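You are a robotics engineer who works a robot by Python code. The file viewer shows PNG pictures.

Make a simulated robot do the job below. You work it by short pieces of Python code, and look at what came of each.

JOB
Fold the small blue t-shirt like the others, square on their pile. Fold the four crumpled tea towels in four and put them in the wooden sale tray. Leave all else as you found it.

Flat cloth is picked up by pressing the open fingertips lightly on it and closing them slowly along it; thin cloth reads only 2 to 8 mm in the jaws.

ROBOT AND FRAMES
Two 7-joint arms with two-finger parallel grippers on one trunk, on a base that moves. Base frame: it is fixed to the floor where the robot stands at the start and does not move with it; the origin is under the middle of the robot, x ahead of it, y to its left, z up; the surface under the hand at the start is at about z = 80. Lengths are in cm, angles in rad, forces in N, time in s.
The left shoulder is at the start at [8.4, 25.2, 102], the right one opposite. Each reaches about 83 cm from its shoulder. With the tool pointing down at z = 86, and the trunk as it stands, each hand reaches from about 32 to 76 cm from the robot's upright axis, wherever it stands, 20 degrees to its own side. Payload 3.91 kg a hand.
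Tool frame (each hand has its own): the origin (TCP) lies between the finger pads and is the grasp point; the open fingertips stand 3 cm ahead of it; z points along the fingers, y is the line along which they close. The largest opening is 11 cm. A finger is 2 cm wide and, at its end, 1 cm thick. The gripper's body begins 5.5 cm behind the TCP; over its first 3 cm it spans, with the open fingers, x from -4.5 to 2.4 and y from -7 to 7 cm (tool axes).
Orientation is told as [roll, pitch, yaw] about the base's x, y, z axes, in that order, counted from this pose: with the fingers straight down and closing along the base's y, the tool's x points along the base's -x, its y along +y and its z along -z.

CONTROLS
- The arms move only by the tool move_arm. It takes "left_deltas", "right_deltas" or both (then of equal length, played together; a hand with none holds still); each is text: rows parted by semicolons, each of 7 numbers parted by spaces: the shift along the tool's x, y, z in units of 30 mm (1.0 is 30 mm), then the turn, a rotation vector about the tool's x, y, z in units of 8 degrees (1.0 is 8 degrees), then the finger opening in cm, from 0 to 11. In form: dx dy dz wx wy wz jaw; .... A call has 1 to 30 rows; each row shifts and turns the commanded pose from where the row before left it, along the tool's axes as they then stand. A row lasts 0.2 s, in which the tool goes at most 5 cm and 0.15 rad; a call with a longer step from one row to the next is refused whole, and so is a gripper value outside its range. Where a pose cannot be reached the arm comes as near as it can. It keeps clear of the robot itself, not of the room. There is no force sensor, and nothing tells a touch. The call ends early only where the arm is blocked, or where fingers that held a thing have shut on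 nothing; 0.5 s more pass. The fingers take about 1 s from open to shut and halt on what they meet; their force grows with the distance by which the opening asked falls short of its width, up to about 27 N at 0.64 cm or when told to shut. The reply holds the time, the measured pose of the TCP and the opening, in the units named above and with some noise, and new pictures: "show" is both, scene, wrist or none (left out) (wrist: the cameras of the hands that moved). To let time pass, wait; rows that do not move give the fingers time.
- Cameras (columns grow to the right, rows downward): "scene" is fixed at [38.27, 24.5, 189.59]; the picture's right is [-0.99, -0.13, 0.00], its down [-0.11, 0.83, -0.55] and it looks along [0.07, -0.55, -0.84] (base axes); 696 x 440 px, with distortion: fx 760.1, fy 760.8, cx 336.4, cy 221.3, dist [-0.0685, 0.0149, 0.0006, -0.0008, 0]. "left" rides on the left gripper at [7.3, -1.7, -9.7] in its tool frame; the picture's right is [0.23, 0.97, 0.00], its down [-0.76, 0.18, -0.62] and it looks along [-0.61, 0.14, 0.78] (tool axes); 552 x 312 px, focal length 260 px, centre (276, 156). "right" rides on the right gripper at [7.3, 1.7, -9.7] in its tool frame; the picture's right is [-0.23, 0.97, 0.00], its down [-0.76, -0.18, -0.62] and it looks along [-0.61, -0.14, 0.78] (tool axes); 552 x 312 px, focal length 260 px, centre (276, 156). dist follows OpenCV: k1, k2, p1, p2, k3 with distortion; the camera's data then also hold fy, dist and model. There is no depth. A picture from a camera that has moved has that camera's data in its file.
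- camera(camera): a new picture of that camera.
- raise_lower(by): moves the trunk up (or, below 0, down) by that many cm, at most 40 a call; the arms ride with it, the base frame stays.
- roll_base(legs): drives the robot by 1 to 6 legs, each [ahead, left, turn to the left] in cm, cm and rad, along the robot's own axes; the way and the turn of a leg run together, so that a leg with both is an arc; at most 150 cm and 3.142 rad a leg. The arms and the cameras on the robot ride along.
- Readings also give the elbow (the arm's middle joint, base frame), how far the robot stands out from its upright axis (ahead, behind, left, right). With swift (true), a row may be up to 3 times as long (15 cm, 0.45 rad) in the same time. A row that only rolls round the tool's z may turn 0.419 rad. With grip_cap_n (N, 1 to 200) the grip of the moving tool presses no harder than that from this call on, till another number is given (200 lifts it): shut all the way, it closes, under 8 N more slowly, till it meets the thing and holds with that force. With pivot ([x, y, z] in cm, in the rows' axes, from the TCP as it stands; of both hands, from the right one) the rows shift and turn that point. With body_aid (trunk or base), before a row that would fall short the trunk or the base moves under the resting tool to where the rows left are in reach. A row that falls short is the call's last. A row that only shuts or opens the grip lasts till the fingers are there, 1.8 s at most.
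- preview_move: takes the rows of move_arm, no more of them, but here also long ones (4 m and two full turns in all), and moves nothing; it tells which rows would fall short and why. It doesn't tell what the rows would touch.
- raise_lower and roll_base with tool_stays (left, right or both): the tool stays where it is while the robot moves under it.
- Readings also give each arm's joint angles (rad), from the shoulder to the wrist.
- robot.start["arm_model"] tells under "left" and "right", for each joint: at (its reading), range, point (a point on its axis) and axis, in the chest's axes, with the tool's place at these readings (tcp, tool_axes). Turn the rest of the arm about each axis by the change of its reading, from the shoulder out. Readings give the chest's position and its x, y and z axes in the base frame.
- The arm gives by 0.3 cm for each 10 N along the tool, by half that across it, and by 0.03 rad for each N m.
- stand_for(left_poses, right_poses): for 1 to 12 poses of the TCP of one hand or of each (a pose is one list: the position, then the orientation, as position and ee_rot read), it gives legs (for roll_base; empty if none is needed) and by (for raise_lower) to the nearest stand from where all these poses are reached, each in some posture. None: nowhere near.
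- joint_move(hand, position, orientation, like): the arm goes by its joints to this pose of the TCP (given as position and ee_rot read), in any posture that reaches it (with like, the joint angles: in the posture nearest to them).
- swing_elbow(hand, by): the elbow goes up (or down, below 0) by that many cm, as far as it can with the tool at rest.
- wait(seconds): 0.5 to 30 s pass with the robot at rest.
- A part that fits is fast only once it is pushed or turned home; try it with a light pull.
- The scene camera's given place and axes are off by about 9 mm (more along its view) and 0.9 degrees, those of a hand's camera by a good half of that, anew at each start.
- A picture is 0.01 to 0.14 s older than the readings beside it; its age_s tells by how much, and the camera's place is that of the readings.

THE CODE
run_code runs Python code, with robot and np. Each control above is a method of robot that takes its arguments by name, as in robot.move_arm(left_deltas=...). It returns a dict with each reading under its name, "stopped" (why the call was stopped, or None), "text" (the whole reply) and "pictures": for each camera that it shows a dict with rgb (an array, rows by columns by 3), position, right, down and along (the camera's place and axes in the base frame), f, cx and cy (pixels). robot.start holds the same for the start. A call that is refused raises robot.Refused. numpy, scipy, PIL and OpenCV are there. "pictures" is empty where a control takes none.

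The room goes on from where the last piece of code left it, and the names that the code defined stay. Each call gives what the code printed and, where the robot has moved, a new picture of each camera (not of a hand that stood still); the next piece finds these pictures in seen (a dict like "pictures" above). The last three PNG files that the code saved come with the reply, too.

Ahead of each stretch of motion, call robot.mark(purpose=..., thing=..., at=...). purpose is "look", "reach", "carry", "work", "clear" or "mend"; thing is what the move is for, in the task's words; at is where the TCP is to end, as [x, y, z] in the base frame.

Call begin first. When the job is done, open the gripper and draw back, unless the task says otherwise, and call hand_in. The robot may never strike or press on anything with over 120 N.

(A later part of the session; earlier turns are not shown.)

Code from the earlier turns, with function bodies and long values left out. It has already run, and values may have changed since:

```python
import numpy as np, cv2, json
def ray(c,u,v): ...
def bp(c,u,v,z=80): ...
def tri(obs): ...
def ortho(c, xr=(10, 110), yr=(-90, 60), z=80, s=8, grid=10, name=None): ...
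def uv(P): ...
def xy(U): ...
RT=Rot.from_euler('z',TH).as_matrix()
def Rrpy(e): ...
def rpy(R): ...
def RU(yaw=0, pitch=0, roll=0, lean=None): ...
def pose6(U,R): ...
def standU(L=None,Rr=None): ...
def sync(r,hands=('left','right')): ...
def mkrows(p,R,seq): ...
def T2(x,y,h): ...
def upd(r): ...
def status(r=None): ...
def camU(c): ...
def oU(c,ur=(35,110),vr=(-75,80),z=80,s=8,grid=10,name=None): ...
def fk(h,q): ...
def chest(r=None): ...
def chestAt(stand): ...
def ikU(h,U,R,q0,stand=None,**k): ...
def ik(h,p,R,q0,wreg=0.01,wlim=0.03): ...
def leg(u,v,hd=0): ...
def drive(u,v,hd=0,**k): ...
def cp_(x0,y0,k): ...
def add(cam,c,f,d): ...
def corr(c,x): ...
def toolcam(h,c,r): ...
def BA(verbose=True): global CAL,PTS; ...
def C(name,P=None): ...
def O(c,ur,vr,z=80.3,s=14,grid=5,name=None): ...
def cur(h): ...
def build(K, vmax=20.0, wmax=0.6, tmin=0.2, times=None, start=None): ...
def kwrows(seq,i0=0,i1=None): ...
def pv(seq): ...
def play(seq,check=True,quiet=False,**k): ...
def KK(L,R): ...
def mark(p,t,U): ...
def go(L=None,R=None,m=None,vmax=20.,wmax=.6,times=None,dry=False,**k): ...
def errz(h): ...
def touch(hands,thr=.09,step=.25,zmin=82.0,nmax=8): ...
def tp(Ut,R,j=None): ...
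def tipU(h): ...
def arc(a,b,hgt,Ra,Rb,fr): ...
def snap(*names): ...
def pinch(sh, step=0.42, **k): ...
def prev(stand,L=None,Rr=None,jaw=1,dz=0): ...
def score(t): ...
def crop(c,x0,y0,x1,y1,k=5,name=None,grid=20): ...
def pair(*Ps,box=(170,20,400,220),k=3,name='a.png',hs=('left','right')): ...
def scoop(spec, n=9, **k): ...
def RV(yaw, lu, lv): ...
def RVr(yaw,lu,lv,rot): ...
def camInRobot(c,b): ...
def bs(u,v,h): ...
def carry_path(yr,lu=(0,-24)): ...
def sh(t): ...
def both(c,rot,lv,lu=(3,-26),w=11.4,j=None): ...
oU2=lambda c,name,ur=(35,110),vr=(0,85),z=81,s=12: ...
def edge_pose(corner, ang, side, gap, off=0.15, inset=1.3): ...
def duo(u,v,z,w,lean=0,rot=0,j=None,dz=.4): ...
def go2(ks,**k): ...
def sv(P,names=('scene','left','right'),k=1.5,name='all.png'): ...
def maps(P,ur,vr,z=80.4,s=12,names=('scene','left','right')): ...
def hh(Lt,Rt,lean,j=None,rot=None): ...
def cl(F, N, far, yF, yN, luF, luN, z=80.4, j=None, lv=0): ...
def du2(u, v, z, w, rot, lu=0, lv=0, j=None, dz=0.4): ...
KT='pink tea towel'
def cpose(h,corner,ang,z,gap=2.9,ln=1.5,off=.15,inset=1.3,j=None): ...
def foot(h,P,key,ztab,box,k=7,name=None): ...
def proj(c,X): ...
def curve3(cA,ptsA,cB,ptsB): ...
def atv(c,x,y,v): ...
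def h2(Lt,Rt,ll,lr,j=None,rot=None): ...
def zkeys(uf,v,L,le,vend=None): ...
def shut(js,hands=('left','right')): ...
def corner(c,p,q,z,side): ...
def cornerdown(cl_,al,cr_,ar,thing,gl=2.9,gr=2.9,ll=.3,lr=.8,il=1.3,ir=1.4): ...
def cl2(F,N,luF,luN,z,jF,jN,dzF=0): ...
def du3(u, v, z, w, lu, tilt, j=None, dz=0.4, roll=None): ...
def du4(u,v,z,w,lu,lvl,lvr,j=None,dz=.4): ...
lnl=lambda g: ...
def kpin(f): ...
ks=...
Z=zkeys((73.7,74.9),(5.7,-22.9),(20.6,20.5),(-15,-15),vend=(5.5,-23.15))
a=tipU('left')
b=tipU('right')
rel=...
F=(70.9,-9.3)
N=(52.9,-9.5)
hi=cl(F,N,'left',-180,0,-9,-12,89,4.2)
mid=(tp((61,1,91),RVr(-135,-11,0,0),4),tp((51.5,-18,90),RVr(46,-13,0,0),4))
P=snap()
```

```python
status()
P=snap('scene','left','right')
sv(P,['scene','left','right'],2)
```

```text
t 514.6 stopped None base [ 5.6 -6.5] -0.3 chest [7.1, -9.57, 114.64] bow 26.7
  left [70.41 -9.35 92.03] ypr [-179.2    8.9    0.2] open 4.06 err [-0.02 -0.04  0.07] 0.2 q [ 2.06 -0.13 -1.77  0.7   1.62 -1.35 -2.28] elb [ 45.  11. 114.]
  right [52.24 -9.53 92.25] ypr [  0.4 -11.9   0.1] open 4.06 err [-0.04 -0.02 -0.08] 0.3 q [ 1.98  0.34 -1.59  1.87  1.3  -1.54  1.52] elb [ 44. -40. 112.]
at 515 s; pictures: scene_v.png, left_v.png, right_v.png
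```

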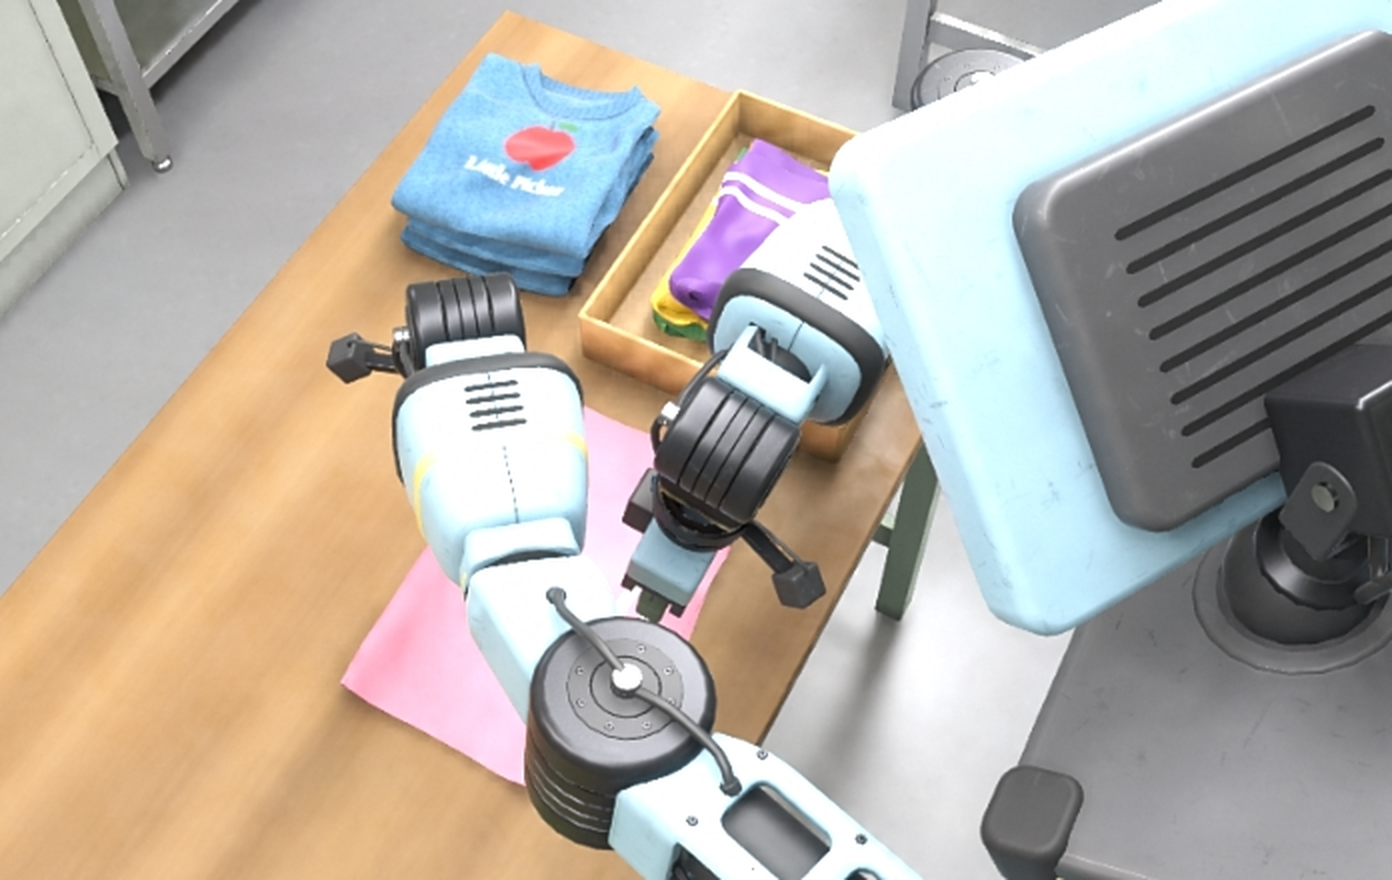

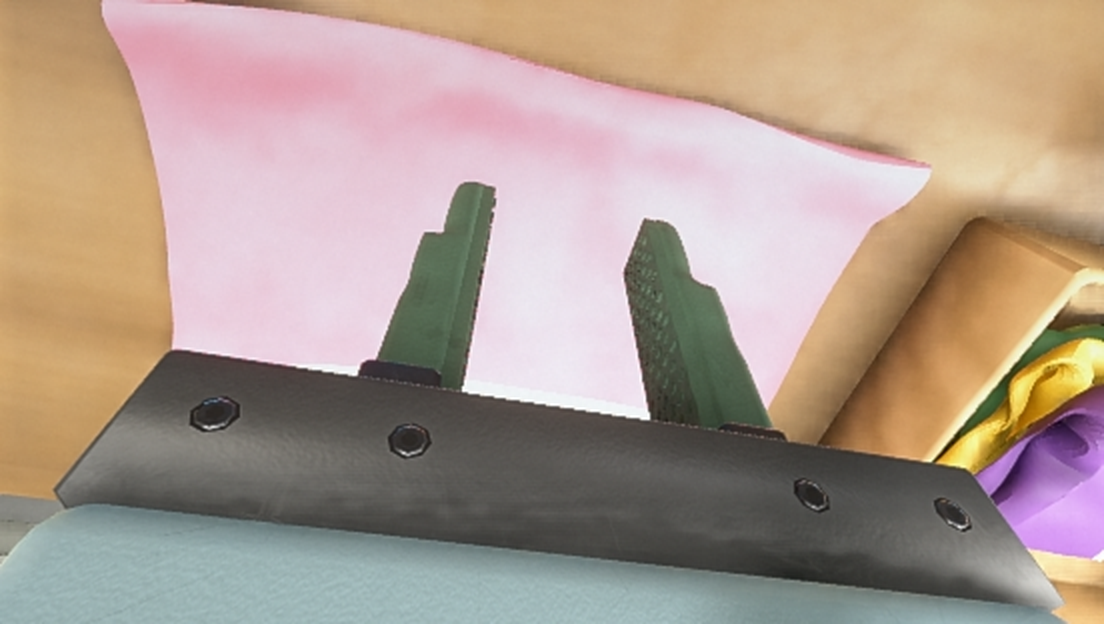

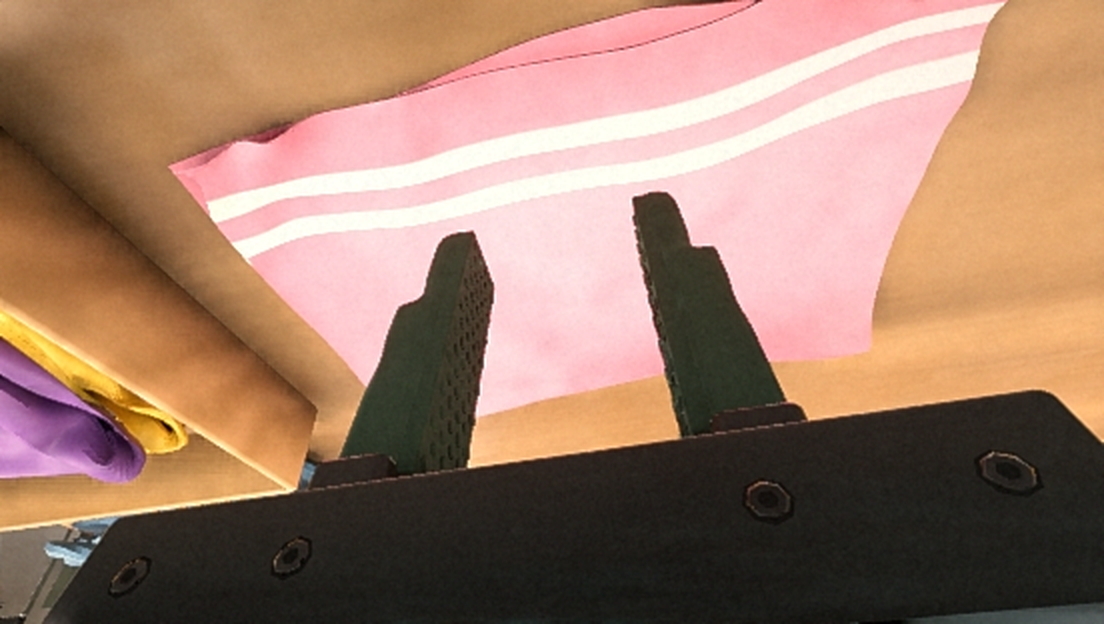

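```python
F=(71.2,-9.1); N=(52.9,-9.5)
a,b=cl2(F,N,-9,-13,80.25,4.0,4.2,.15)
print(a[0],b[0])
foot('right',P,b,80.45,(160,0,400,90),5,'f_right.png')
foot('left',P,a,80.3,(160,0,420,110),5,'f_left.png')
O(C('right',P),(47,60),(-20,2),80.45,40,1,'o_right.png')
```

```text
[70.73080867 -9.11025555 83.36306502] [52.22530799 -9.51474737 83.57311019]
at 515 s; pictures: f_right.png, f_left.png, o_right.png
```

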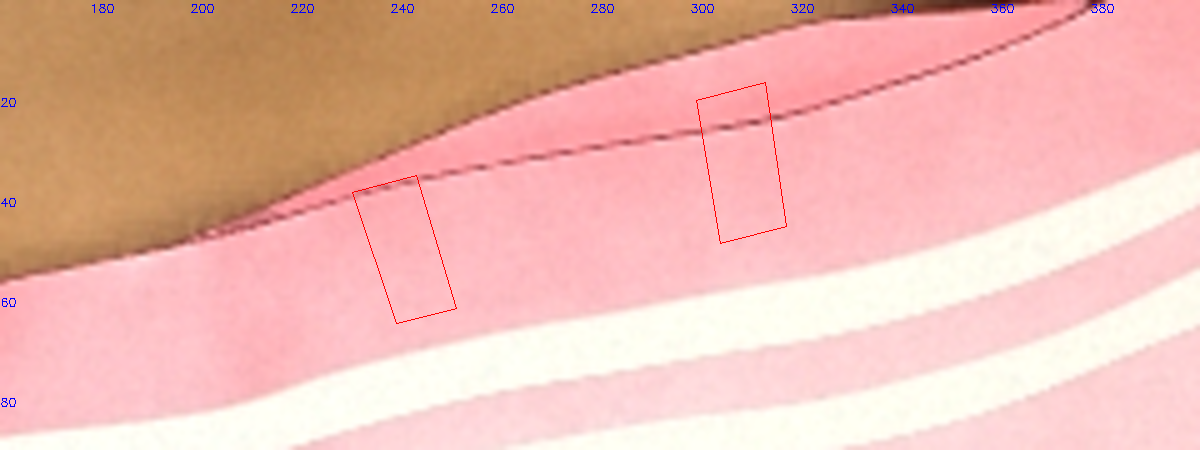

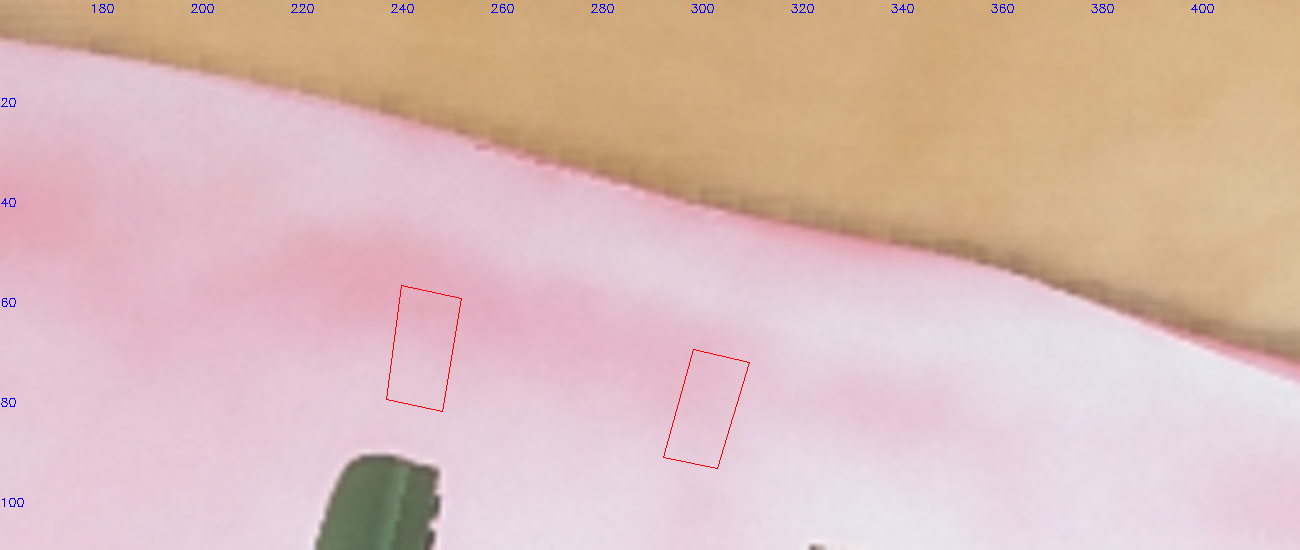

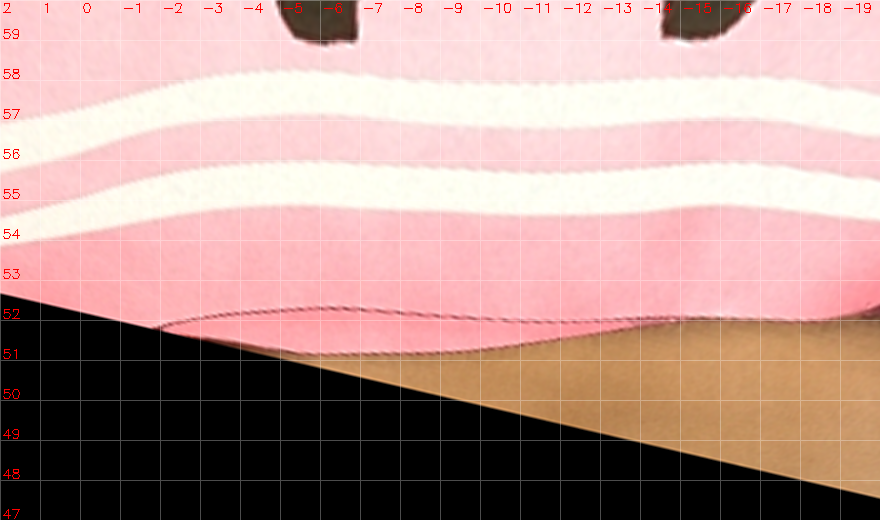

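```python
F=(71.2,-9.1); N=(52.8,-9.3)
r=go2([cl2(F,N,-9,-13,81.6,4.0,4.2)],m=('reach',KT),vmax=12)
status()
P=snap('left','right')
a,b=cl2(F,N,-9,-13,80.25,4.0,4.2,.15)
foot('right',P,b,80.45,(170,40,400,150),5,'f_right.png')
foot('left',P,a,80.3,(160,10,420,150),4,'f_left.png')
```

```text
rows 4
t 515.9 stopped None base [ 5.6 -6.5] -0.3 chest [7.09, -9.56, 114.7] bow 26.7
  left [70.77 -9.14 84.58] ypr [-1.792e+02  9.100e+00  1.000e-01] open 4.06 err [ 0.04 -0.04  0.02] 0.2 q [ 1.91 -0.19 -1.78  0.55  1.55 -1.25 -2.34] elb [ 44.   9. 109.]
  right [52.14 -9.3  84.89] ypr [  0.9 -13.    0. ] open 4.06 err [ 0.02  0.01 -0.03] 0.3 q [ 1.87  0.32 -1.7   1.83  1.14 -1.43  1.54] elb [ 44. -40. 108.]
t 515.9 stopped None base [ 5.6 -6.5] -0.3 chest [7.09, -9.56, 114.7] bow 26.7
  left [70.77 -9.14 84.58] ypr [-1.792e+02  9.100e+00  1.000e-01] open 4.06 err [ 0.04 -0.04  0.02] 0.2 q [ 1.91 -0.19 -1.78  0.55  1.55 -1.25 -2.34] elb [ 44.   9. 109.]
  right [52.14 -9.3  84.89] ypr [  0.9 -13.    0. ] open 4.06 err [ 0.02  0.01 -0.03] 0.3 q [ 1.87  0.32 -1.7   1.83  1.14 -1.43  1.54] elb [ 44. -40. 108.]
at 516 s; pictures: scene, right, left, f_right.png, f_left.png
```

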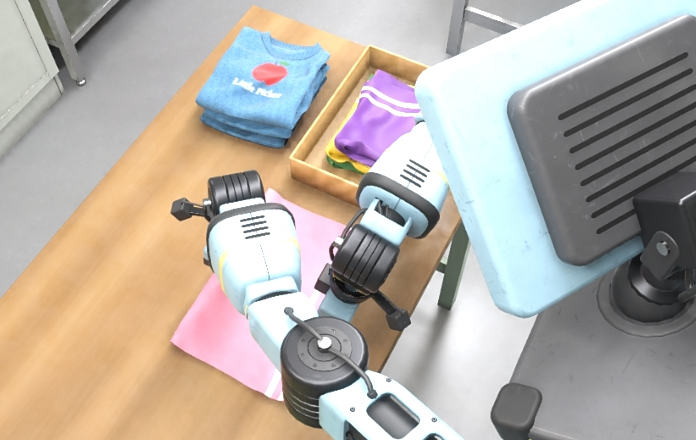

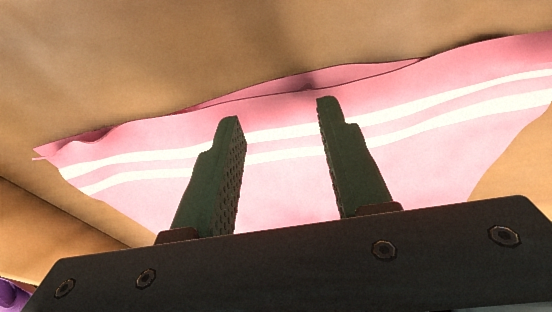

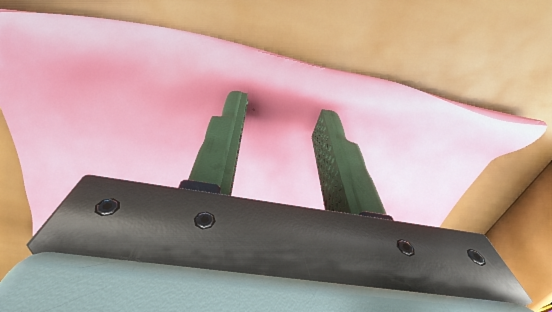

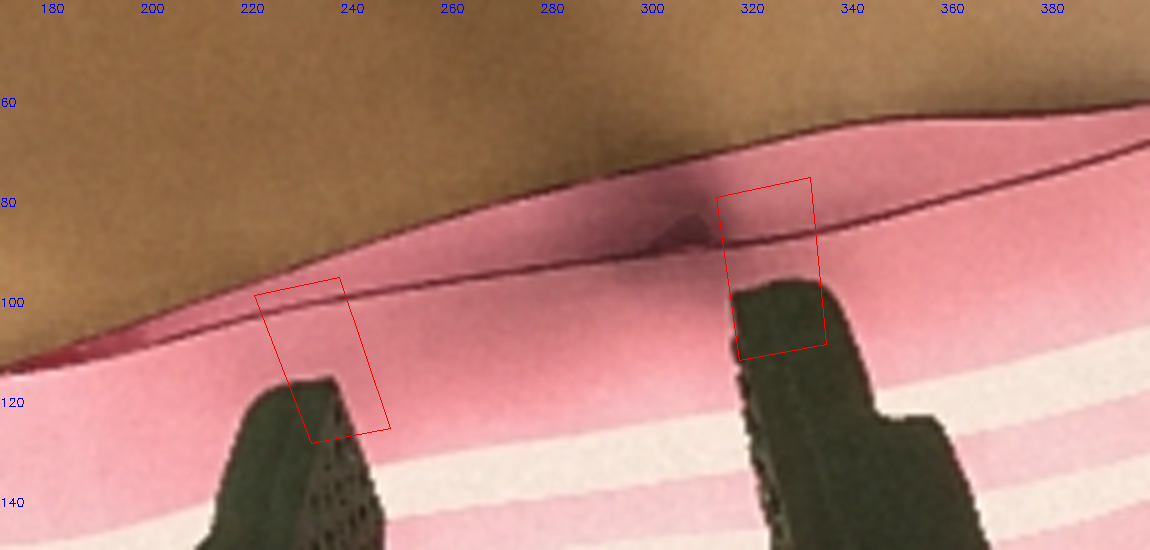

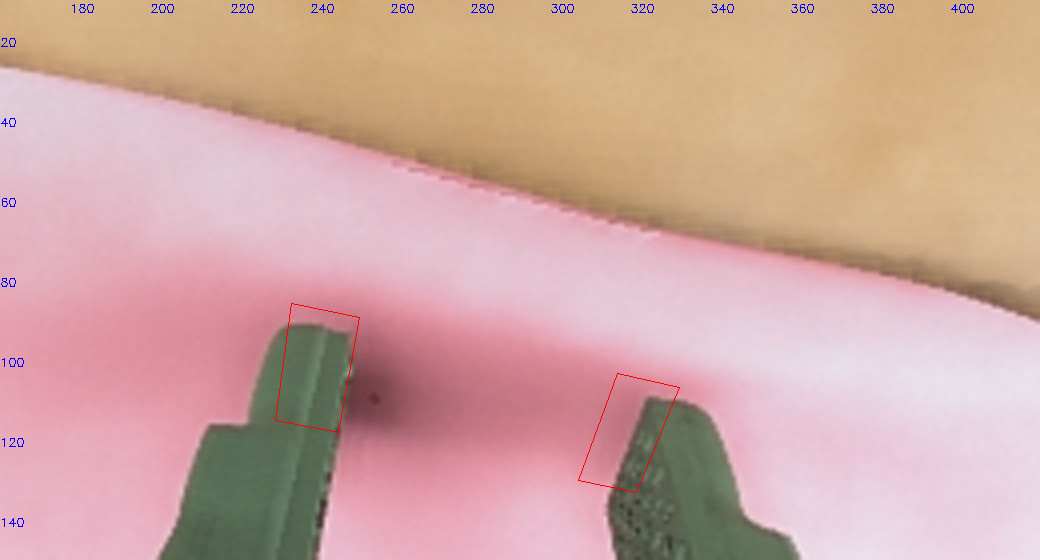

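```python
c=C('right',P);U,R,j=cur('right');Rt=RT.T@R
for s in(1,-1):
  for b_ in (-1,-.7,.7,1):
    p=U+3*Rt[:,2]+Rt[:,1]*s*(j/2+.5)+Rt[:,0]*b_
    q=p.copy();q[2]=80.45
    print(s,b_,p.round(2),np.round(proj(c,p),1),np.round(proj(c,q),1))
O(c,(48,57),(-17,-2),80.5,60,1,'o_right.png')
```

```text
1 -1 [53.75 -6.69 82.22] [330.7 129.1] [325.3 107.3]
1 -0.7 [53.45 -6.69 82.16] [330.2 124.4] [324.9 103.5]
1 0.7 [52.09 -6.71 81.84] [327.6 100.9] [323.2  84. ]
1 1 [51.8  -6.71 81.78] [327.   95.5] [322.8  79.5]
-1 -1 [ 53.8  -11.89  82.22] [238.5 145.9] [239.7 124. ]
-1 -0.7 [ 53.51 -11.89  82.16] [236.8 141.7] [238.2 120.6]
-1 0.7 [ 52.15 -11.91  81.84] [228.6 120.5] [230.3 103.3]
-1 1 [ 51.85 -11.91  81.78] [226.7 115.6] [228.4  99.3]
at 516 s; pictures: o_right.png
```

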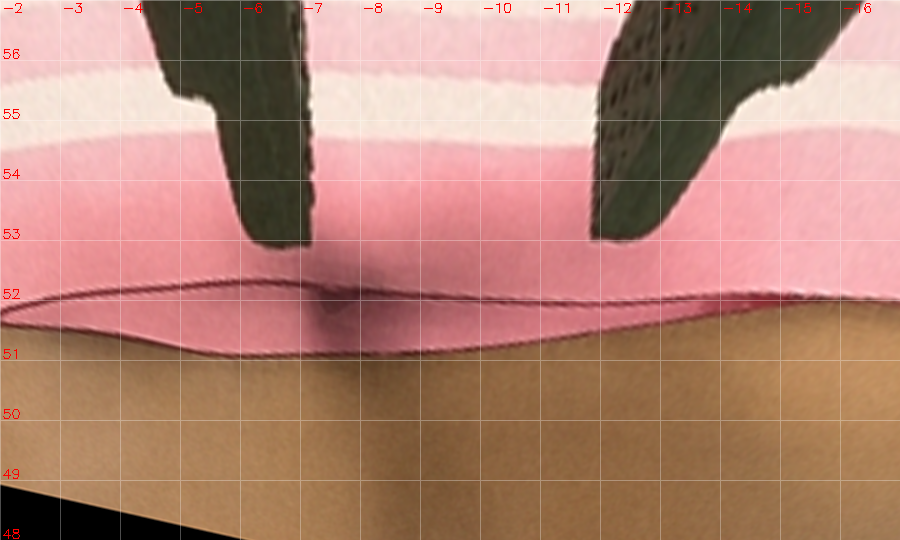

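```python
r=go2([cl2(F,N,-9,-13,80.25,4.0,4.2,.15)],m=('reach',KT),vmax=4)
touch(['left','right'],thr=.09,step=.15,zmin=82.7)
status()
P=snap('left','right')
crop(P['right'],170,50,400,160,5,'f_right0.png')
shut((3.6,3.1,2.6,2.2))
status()
P=snap('left','right')
crop(P['right'],170,50,400,160,5,'f_right.png');crop(P['left'],160,30,420,170,4,'f_left.png');
```

```text
rows 2
t 516.7 stopped None base [ 5.6 -6.5] -0.3 chest [7.06, -9.56, 114.71] bow 26.6
  left [70.78 -9.11 83.44] ypr [-1.791e+02  9.100e+00  1.000e-01] open 4.06 err [ 0.05 -0.    0.08] 0.3 q [ 1.89 -0.2  -1.78  0.52  1.54 -1.24 -2.36] elb [ 43.   9. 109.]
  right [52.1  -9.3  83.71] ypr [  0.9 -13.    0. ] open 4.06 err [-0.02  0.    0.14] 0.3 q [ 1.84  0.32 -1.71  1.82  1.12 -1.42  1.54] elb [ 43. -40. 107.]
{'left': (np.float64(83.29), np.float64(0.15)), 'right': (np.float64(83.57), np.float64(0.14))}
t 517.2 stopped None base [ 5.6 -6.5] -0.3 chest [7.06, -9.56, 114.71] bow 26.6
  left [70.77 -9.11 83.44] ypr [-1.791e+02  9.100e+00  1.000e-01] open 4.06 err [ 0.04 -0.01  0.15] 0.3 q [ 1.89 -0.2  -1.78  0.52  1.54 -1.24 -2.36] elb [ 43.   9. 109.]
  right [52.08 -9.31 83.71] ypr [  1.  -13.1  -0.1] open 4.06 err [-0.04 -0.    0.14] 0.4 q [ 1.84  0.32 -1.71  1.82  1.11 -1.42  1.54] elb [ 43. -40. 107.]
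rows 4
t 519.2 stopped None base [ 5.6 -6.5] -0.3 chest [7.04, -9.56, 114.7] bow 26.6
  left [70.75 -9.08 83.43] ypr [-179.1    8.7    0.2] open 2.16 err [0.02 0.03 0.14] 0.4 q [ 1.89 -0.21 -1.78  0.51  1.55 -1.24 -2.37] elb [ 43.   9. 108.]
  right [52.07 -9.35 83.7 ] ypr [  1.  -13.3  -0.3] open 2.16 err [-0.06 -0.04  0.13] 0.5 q [ 1.84  0.32 -1.71  1.82  1.11 -1.42  1.54] elb [ 43. -39. 107.]
t 519.2 stopped None base [ 5.6 -6.5] -0.3 chest [7.04, -9.56, 114.7] bow 26.6
  left [70.75 -9.08 83.43] ypr [-179.1    8.7    0.2] open 2.16 err [0.02 0.03 0.14] 0.4 q [ 1.89 -0.21 -1.78  0.51  1.55 -1.24 -2.37] elb [ 43.   9. 108.]
  right [52.07 -9.35 83.7 ] ypr [  1.  -13.3  -0.3] open 2.16 err [-0.06 -0.04  0.13] 0.5 q [ 1.84  0.32 -1.71  1.82  1.11 -1.42  1.54] elb [ 43. -39. 107.]
at 519 s; pictures: scene, right, left, f_right0.png, f_right.png, f_left.png
```

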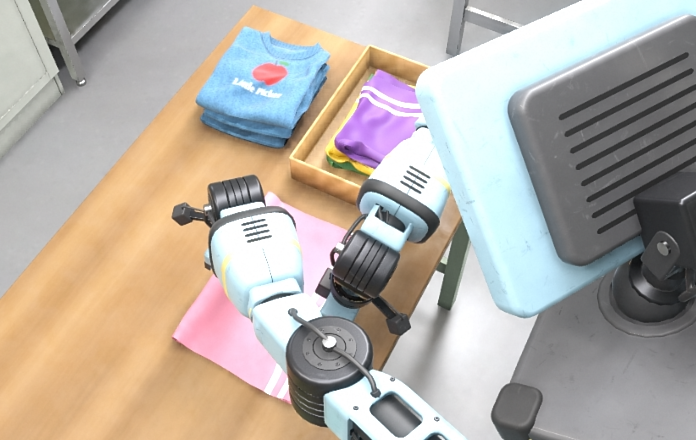

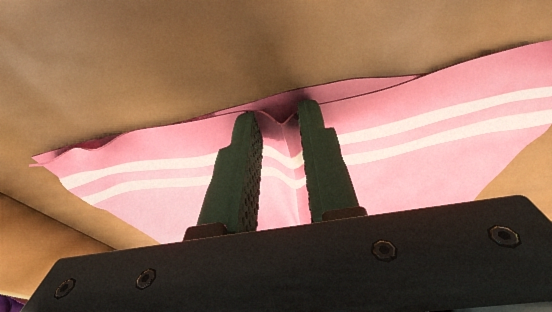

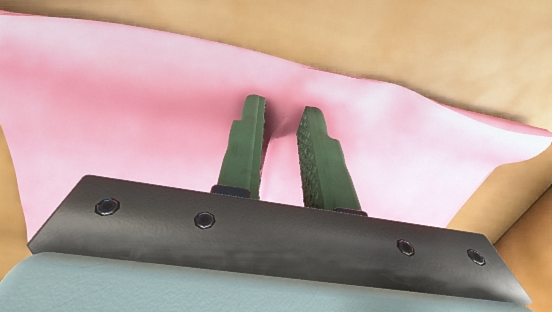

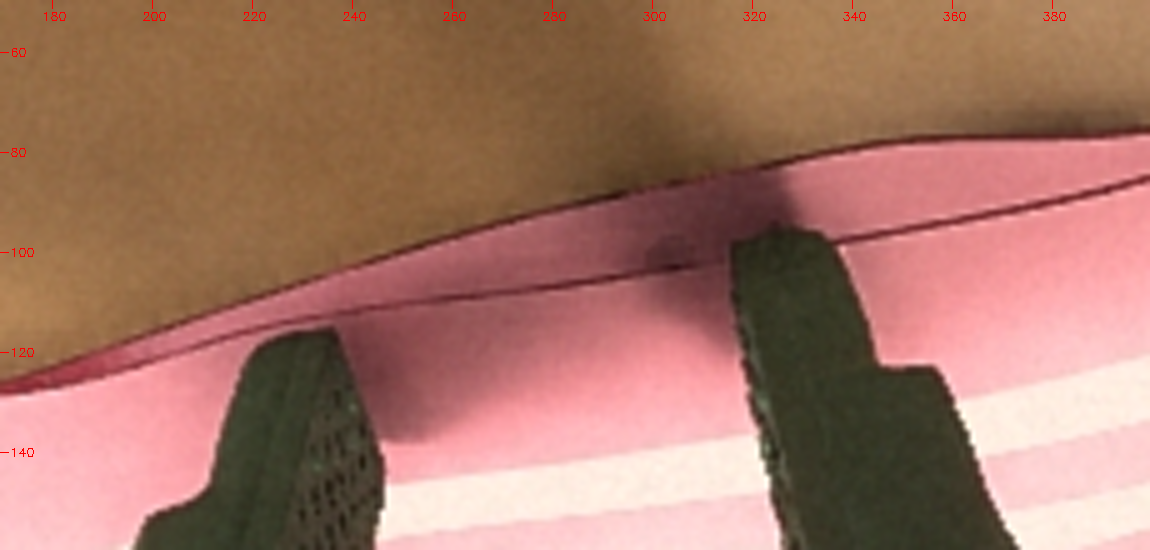

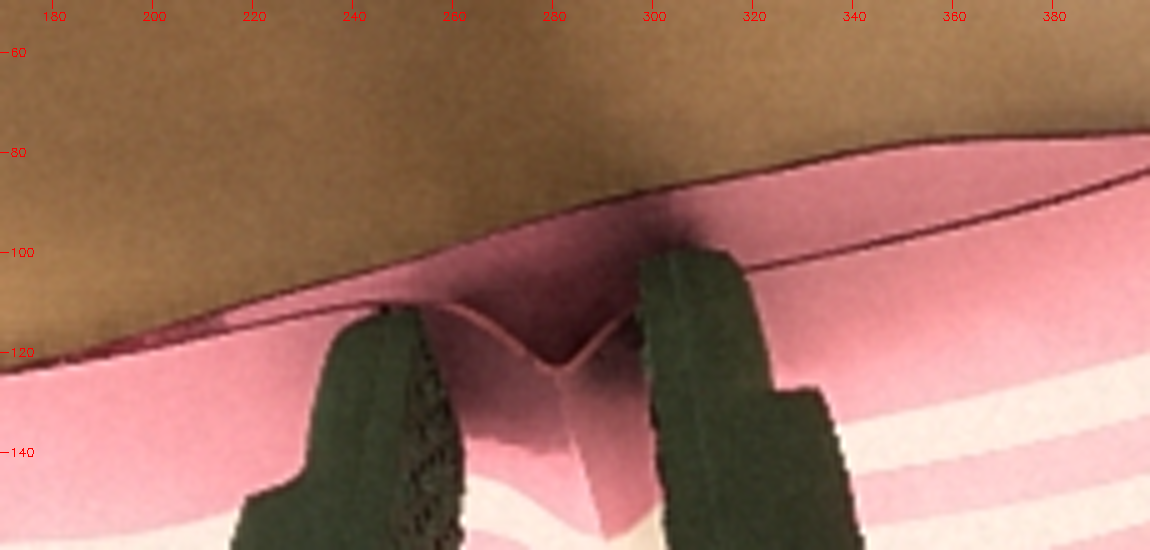

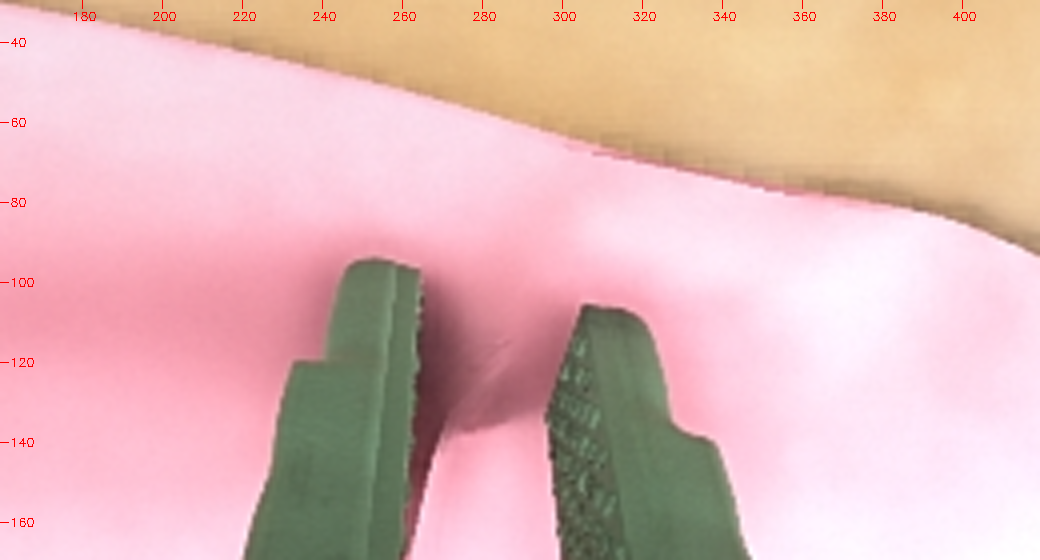

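```python
K={}
for h in('left','right'):
    U,R,j=cur(h)
    K[h]=[(U+[d,0,0.03],R,j) for d in(.3,.65,1.0,1.0)]
mark('mend',KT,K['right'][-1][0])
play(K,check=False)
P=snap('left','right')
crop(P['right'],170,40,400,160,5,'f_right.png');crop(P['left'],160,30,420,170,4,'f_left.png');
O(C('right',P),(48,57),(-17,-2),80.6,60,1,'o_right.png')
```

```text
rows 4
t 520.1 stopped None base [ 5.6 -6.5] -0.3 chest [7.06, -9.55, 114.7] bow 26.6
  left [71.51 -9.12 83.49] ypr [-179.1    8.8    0.2] open 2.13 err [-0.22 -0.02  0.17] 0.4 q [ 1.87 -0.29 -1.76  0.32  1.56 -1.25 -2.48] elb [ 42.   6. 108.]
  right [52.98 -9.21 83.75] ypr [  1.  -13.1  -0.2] open 2.16 err [-0.15  0.1   0.15] 0.4 q [ 1.84  0.31 -1.7   1.78  1.12 -1.41  1.51] elb [ 43. -39. 107.]
at 520 s; pictures: scene, right, left, f_right.png, f_left.png, o_right.png
```

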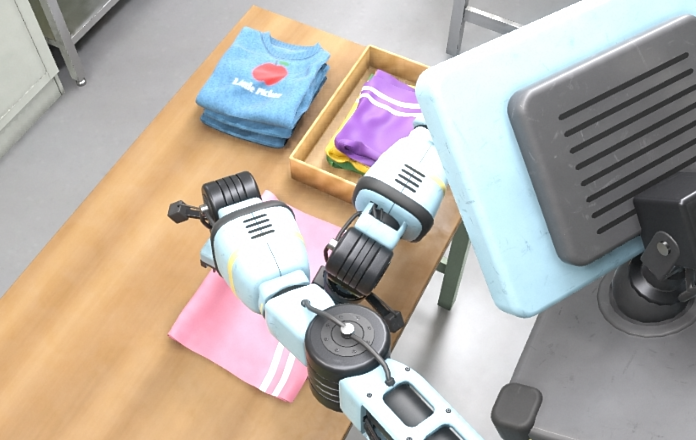

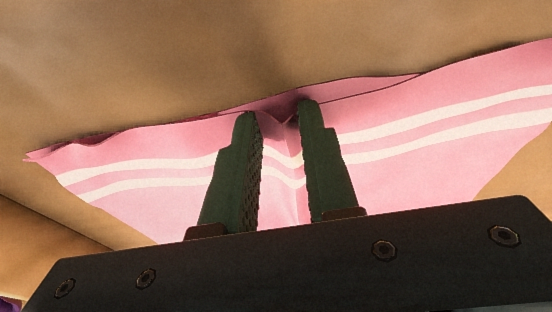

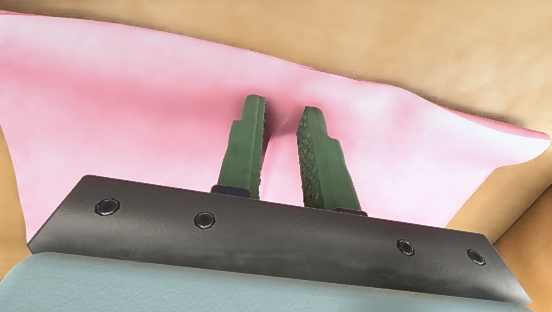

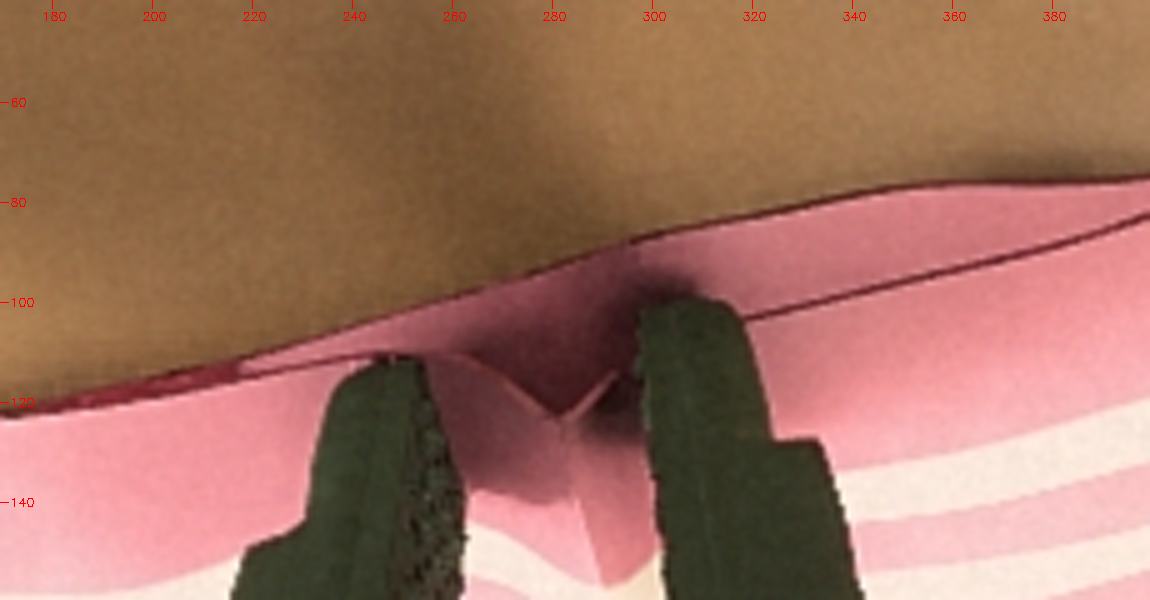

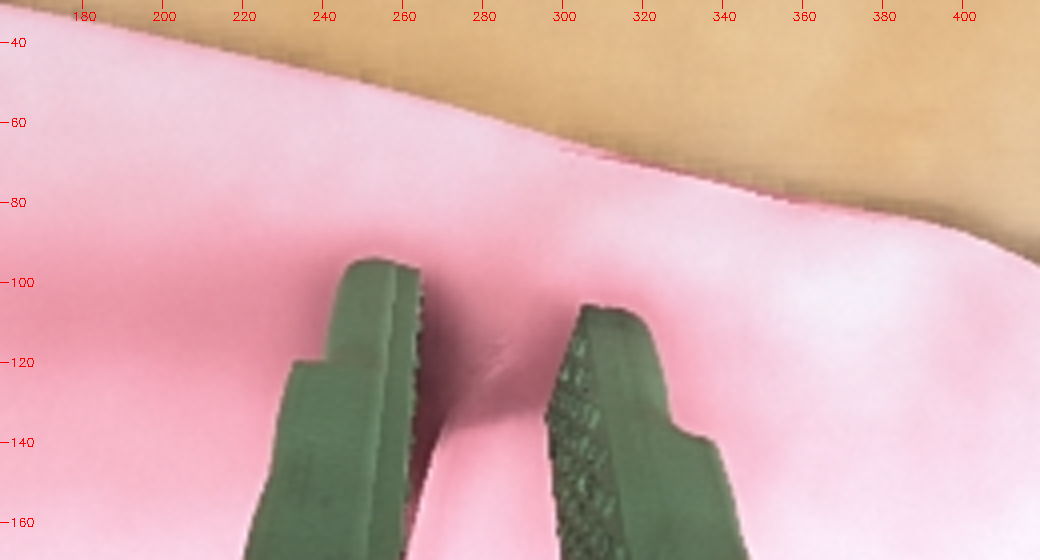

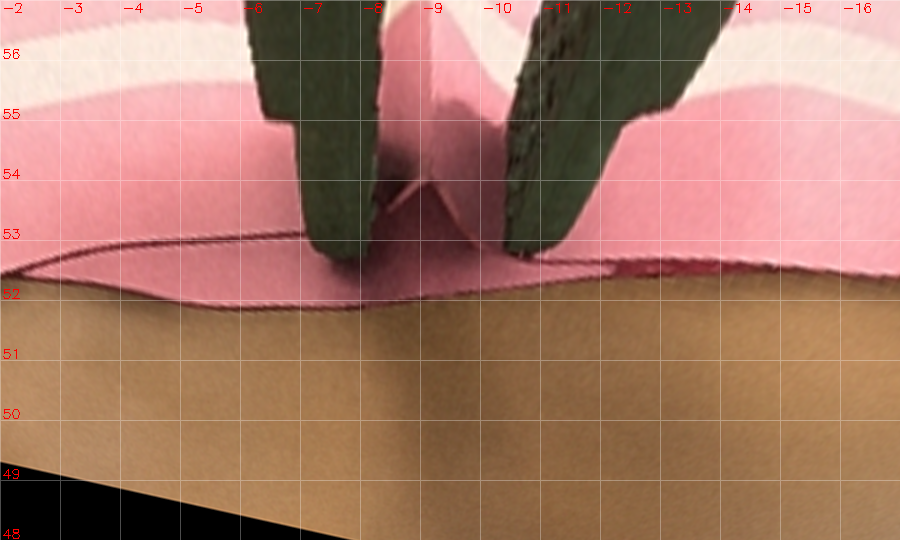

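```python
mark('mend',KT,cur('right')[0])
K={}
for h in('left','right'):
    U,R,j=cur(h)
    K[h]=[(U+[-.1,0,.05],R,j) for j in(1.7,1.2,.7,0,0)]
play(K,check=False)
P=snap('left','right')
crop(P['right'],170,40,400,160,5,'f_right.png');crop(P['left'],160,30,420,170,4,'f_left.png');
print(tipU('left'),tipU('right'))
```

```text
rows 5
t 521.8 stopped None base [ 5.6 -6.5] -0.3 chest [7.07, -9.56, 114.7] bow 26.6
  left [71.47 -9.16 83.48] ypr [-179.2    9.1    0. ] open 0.2 err [-0.16 -0.05  0.11] 0.2 q [ 1.87 -0.27 -1.77  0.36  1.55 -1.25 -2.45] elb [ 43.   7. 108.]
  right [52.94 -9.22 83.75] ypr [  0.9 -13.3  -0.2] open 0.25 err [-0.09  0.08  0.1 ] 0.4 q [ 1.84  0.31 -1.7   1.79  1.12 -1.42  1.52] elb [ 43. -39. 107.]
[72.1   -9.1   80.405] [53.7  -9.3  80.73]
at 522 s; pictures: scene, right, left, f_right.png, f_left.png
```

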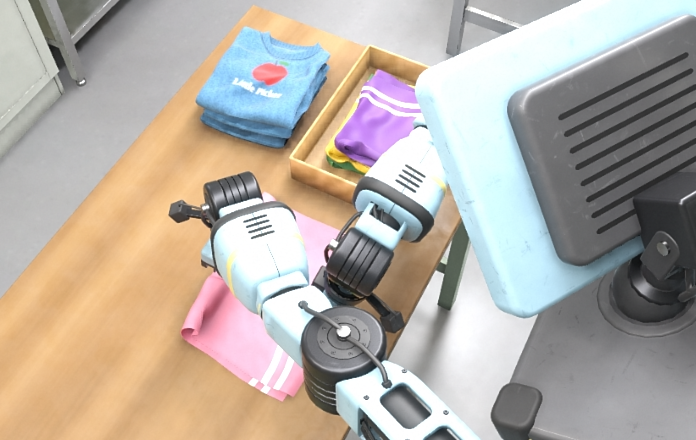

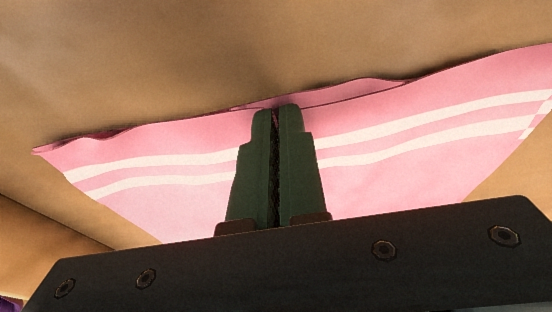

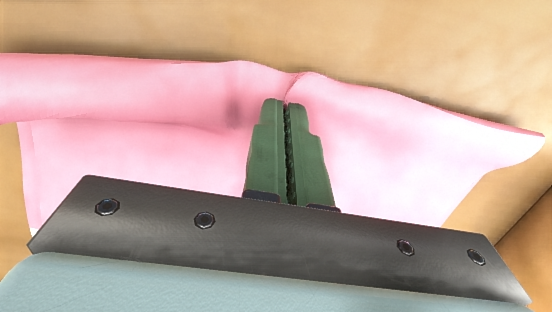

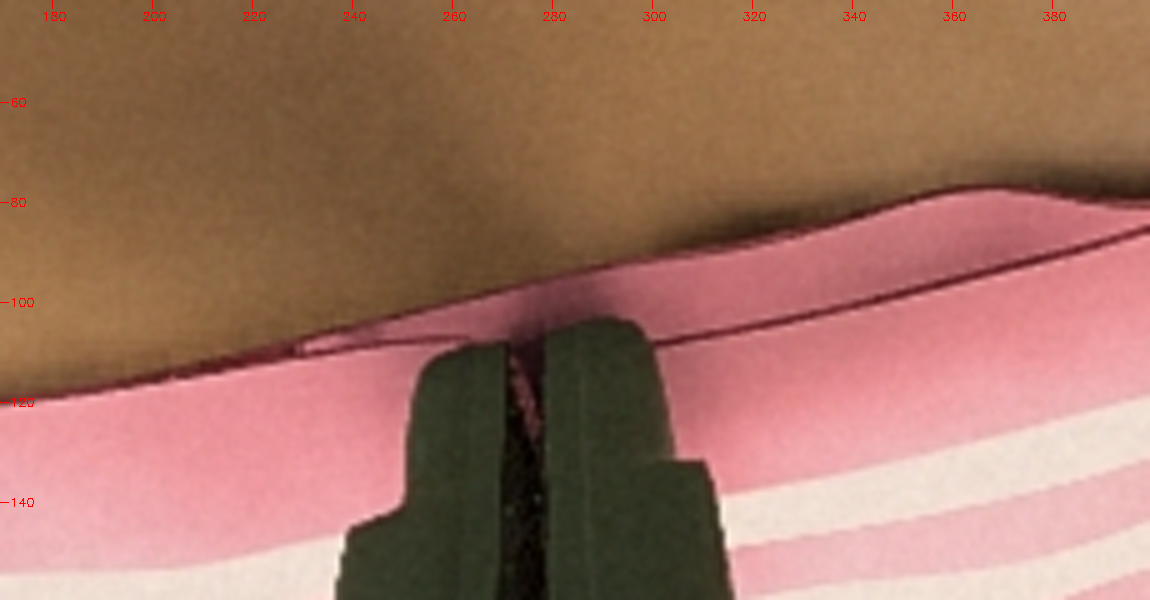

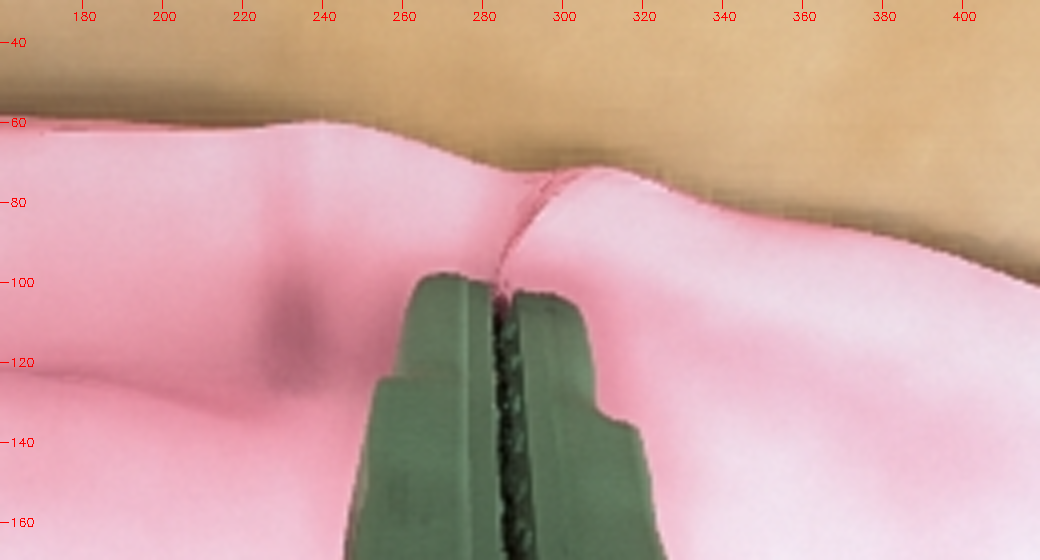

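```python
k1=cl2((72.3,-9.1),(53.9,-9.3),-11,-14,81.3,0,0,.1)
k2=cl2((73.5,-9.1),(55.1,-9.3),-15,-16,81.4,0,0,.3)
go2([k1,k2],dry=True,vmax=3)
r=go2([k1,k2],m=('mend',KT),vmax=3)
P=snap('left','right')
crop(P['right'],170,30,400,160,5,'f_right.png');
O(C('right',P),(48,58),(-20,2),80.55,45,1,'o_right.png')
```

```text
4 every row is in reach
rows 4
t 523.2 stopped None base [ 5.6 -6.5] -0.3 chest [7.05, -9.56, 114.77] bow 26.6
  left [72.53 -9.14 84.73] ypr [-179.3   15.     0. ] open 0.2 err [-0.19 -0.03  0.13] 0.0 q [ 1.93 -0.19 -1.86  0.56  1.54 -1.16 -2.31] elb [ 44.   9. 110.]
  right [54.29 -9.29 84.67] ypr [  0.9 -16.2  -0.2] open 0.25 err [ 0.02  0.02 -0.01] 0.4 q [ 1.87  0.31 -1.71  1.78  1.09 -1.4   1.52] elb [ 44. -39. 108.]
at 523 s; pictures: scene, right, left, f_right.png, o_right.png
```

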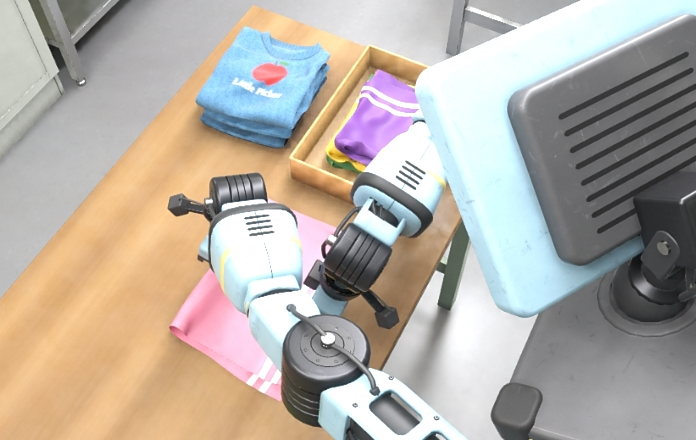

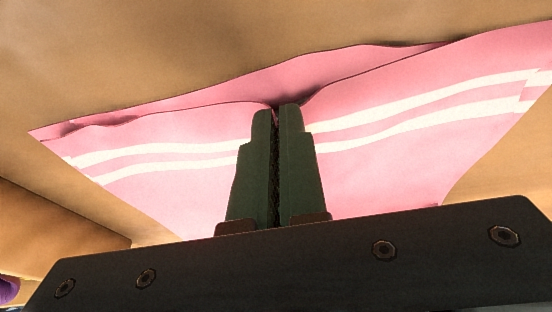

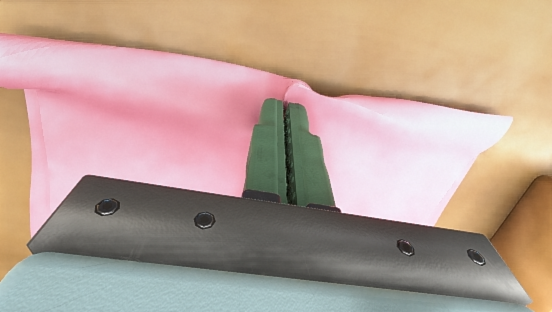

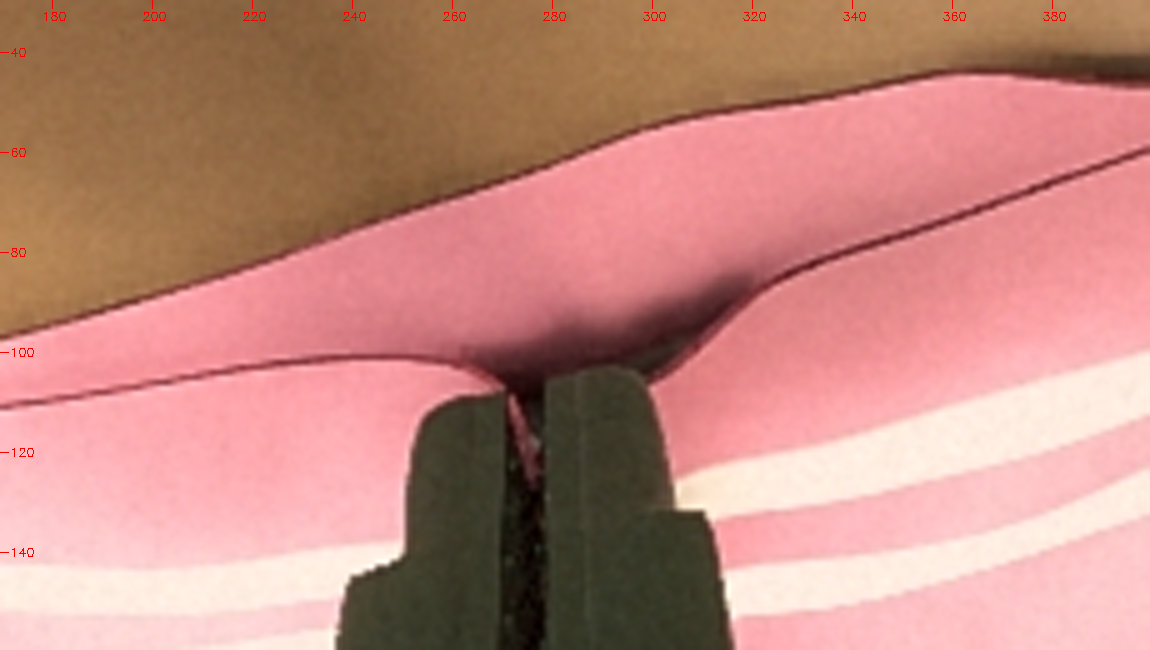

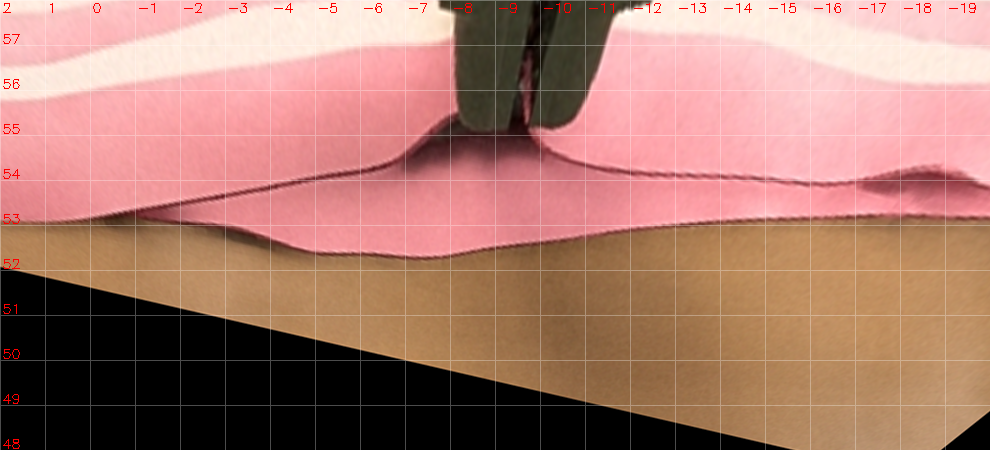

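```python
Ff=(73.8,-9.1)
k1=cl2(Ff,(55.45,-9.3),-16,-17,81.2,0,1.3,.5)
k2=cl2(Ff,(55.45,-9.3),-16,-17,81.3,0,2.6,.4)
k3=cl2(Ff,(54.4,-9.3),-16,-19,81.4,0,4.0,.3)
r=go2([k1,k2,k3],m=('mend',KT),times=[.4,.4,.6])
P=snap('left','right')
a,b=cl2(Ff,(54.3,-9.3),-16,-19,80.25,0,4.0)
foot('right',P,b,80.55,(170,40,400,150),5,'f_right.png')
O(C('right',P),(48,58),(-20,2),80.55,45,1,'o_right.png')
```

```text
rows 7
t 525.1 stopped None base [ 5.6 -6.5] -0.3 chest [7.06, -9.56, 114.77] bow 26.6
  left [72.84 -9.08 84.68] ypr [-179.4   16.2    0. ] open 0.2 err [-0.13  0.03  0.1 ] 0.2 q [ 1.93 -0.19 -1.86  0.57  1.53 -1.14 -2.3 ] elb [ 44.  10. 110.]
  right [53.41 -9.24 84.66] ypr [  0.9 -19.1  -0.1] open 4.03 err [-0.01  0.07  0.02] 0.3 q [ 1.87  0.32 -1.73  1.84  1.02 -1.41  1.58] elb [ 44. -39. 108.]
at 525 s; pictures: scene, right, f_right.png, o_right.png
```

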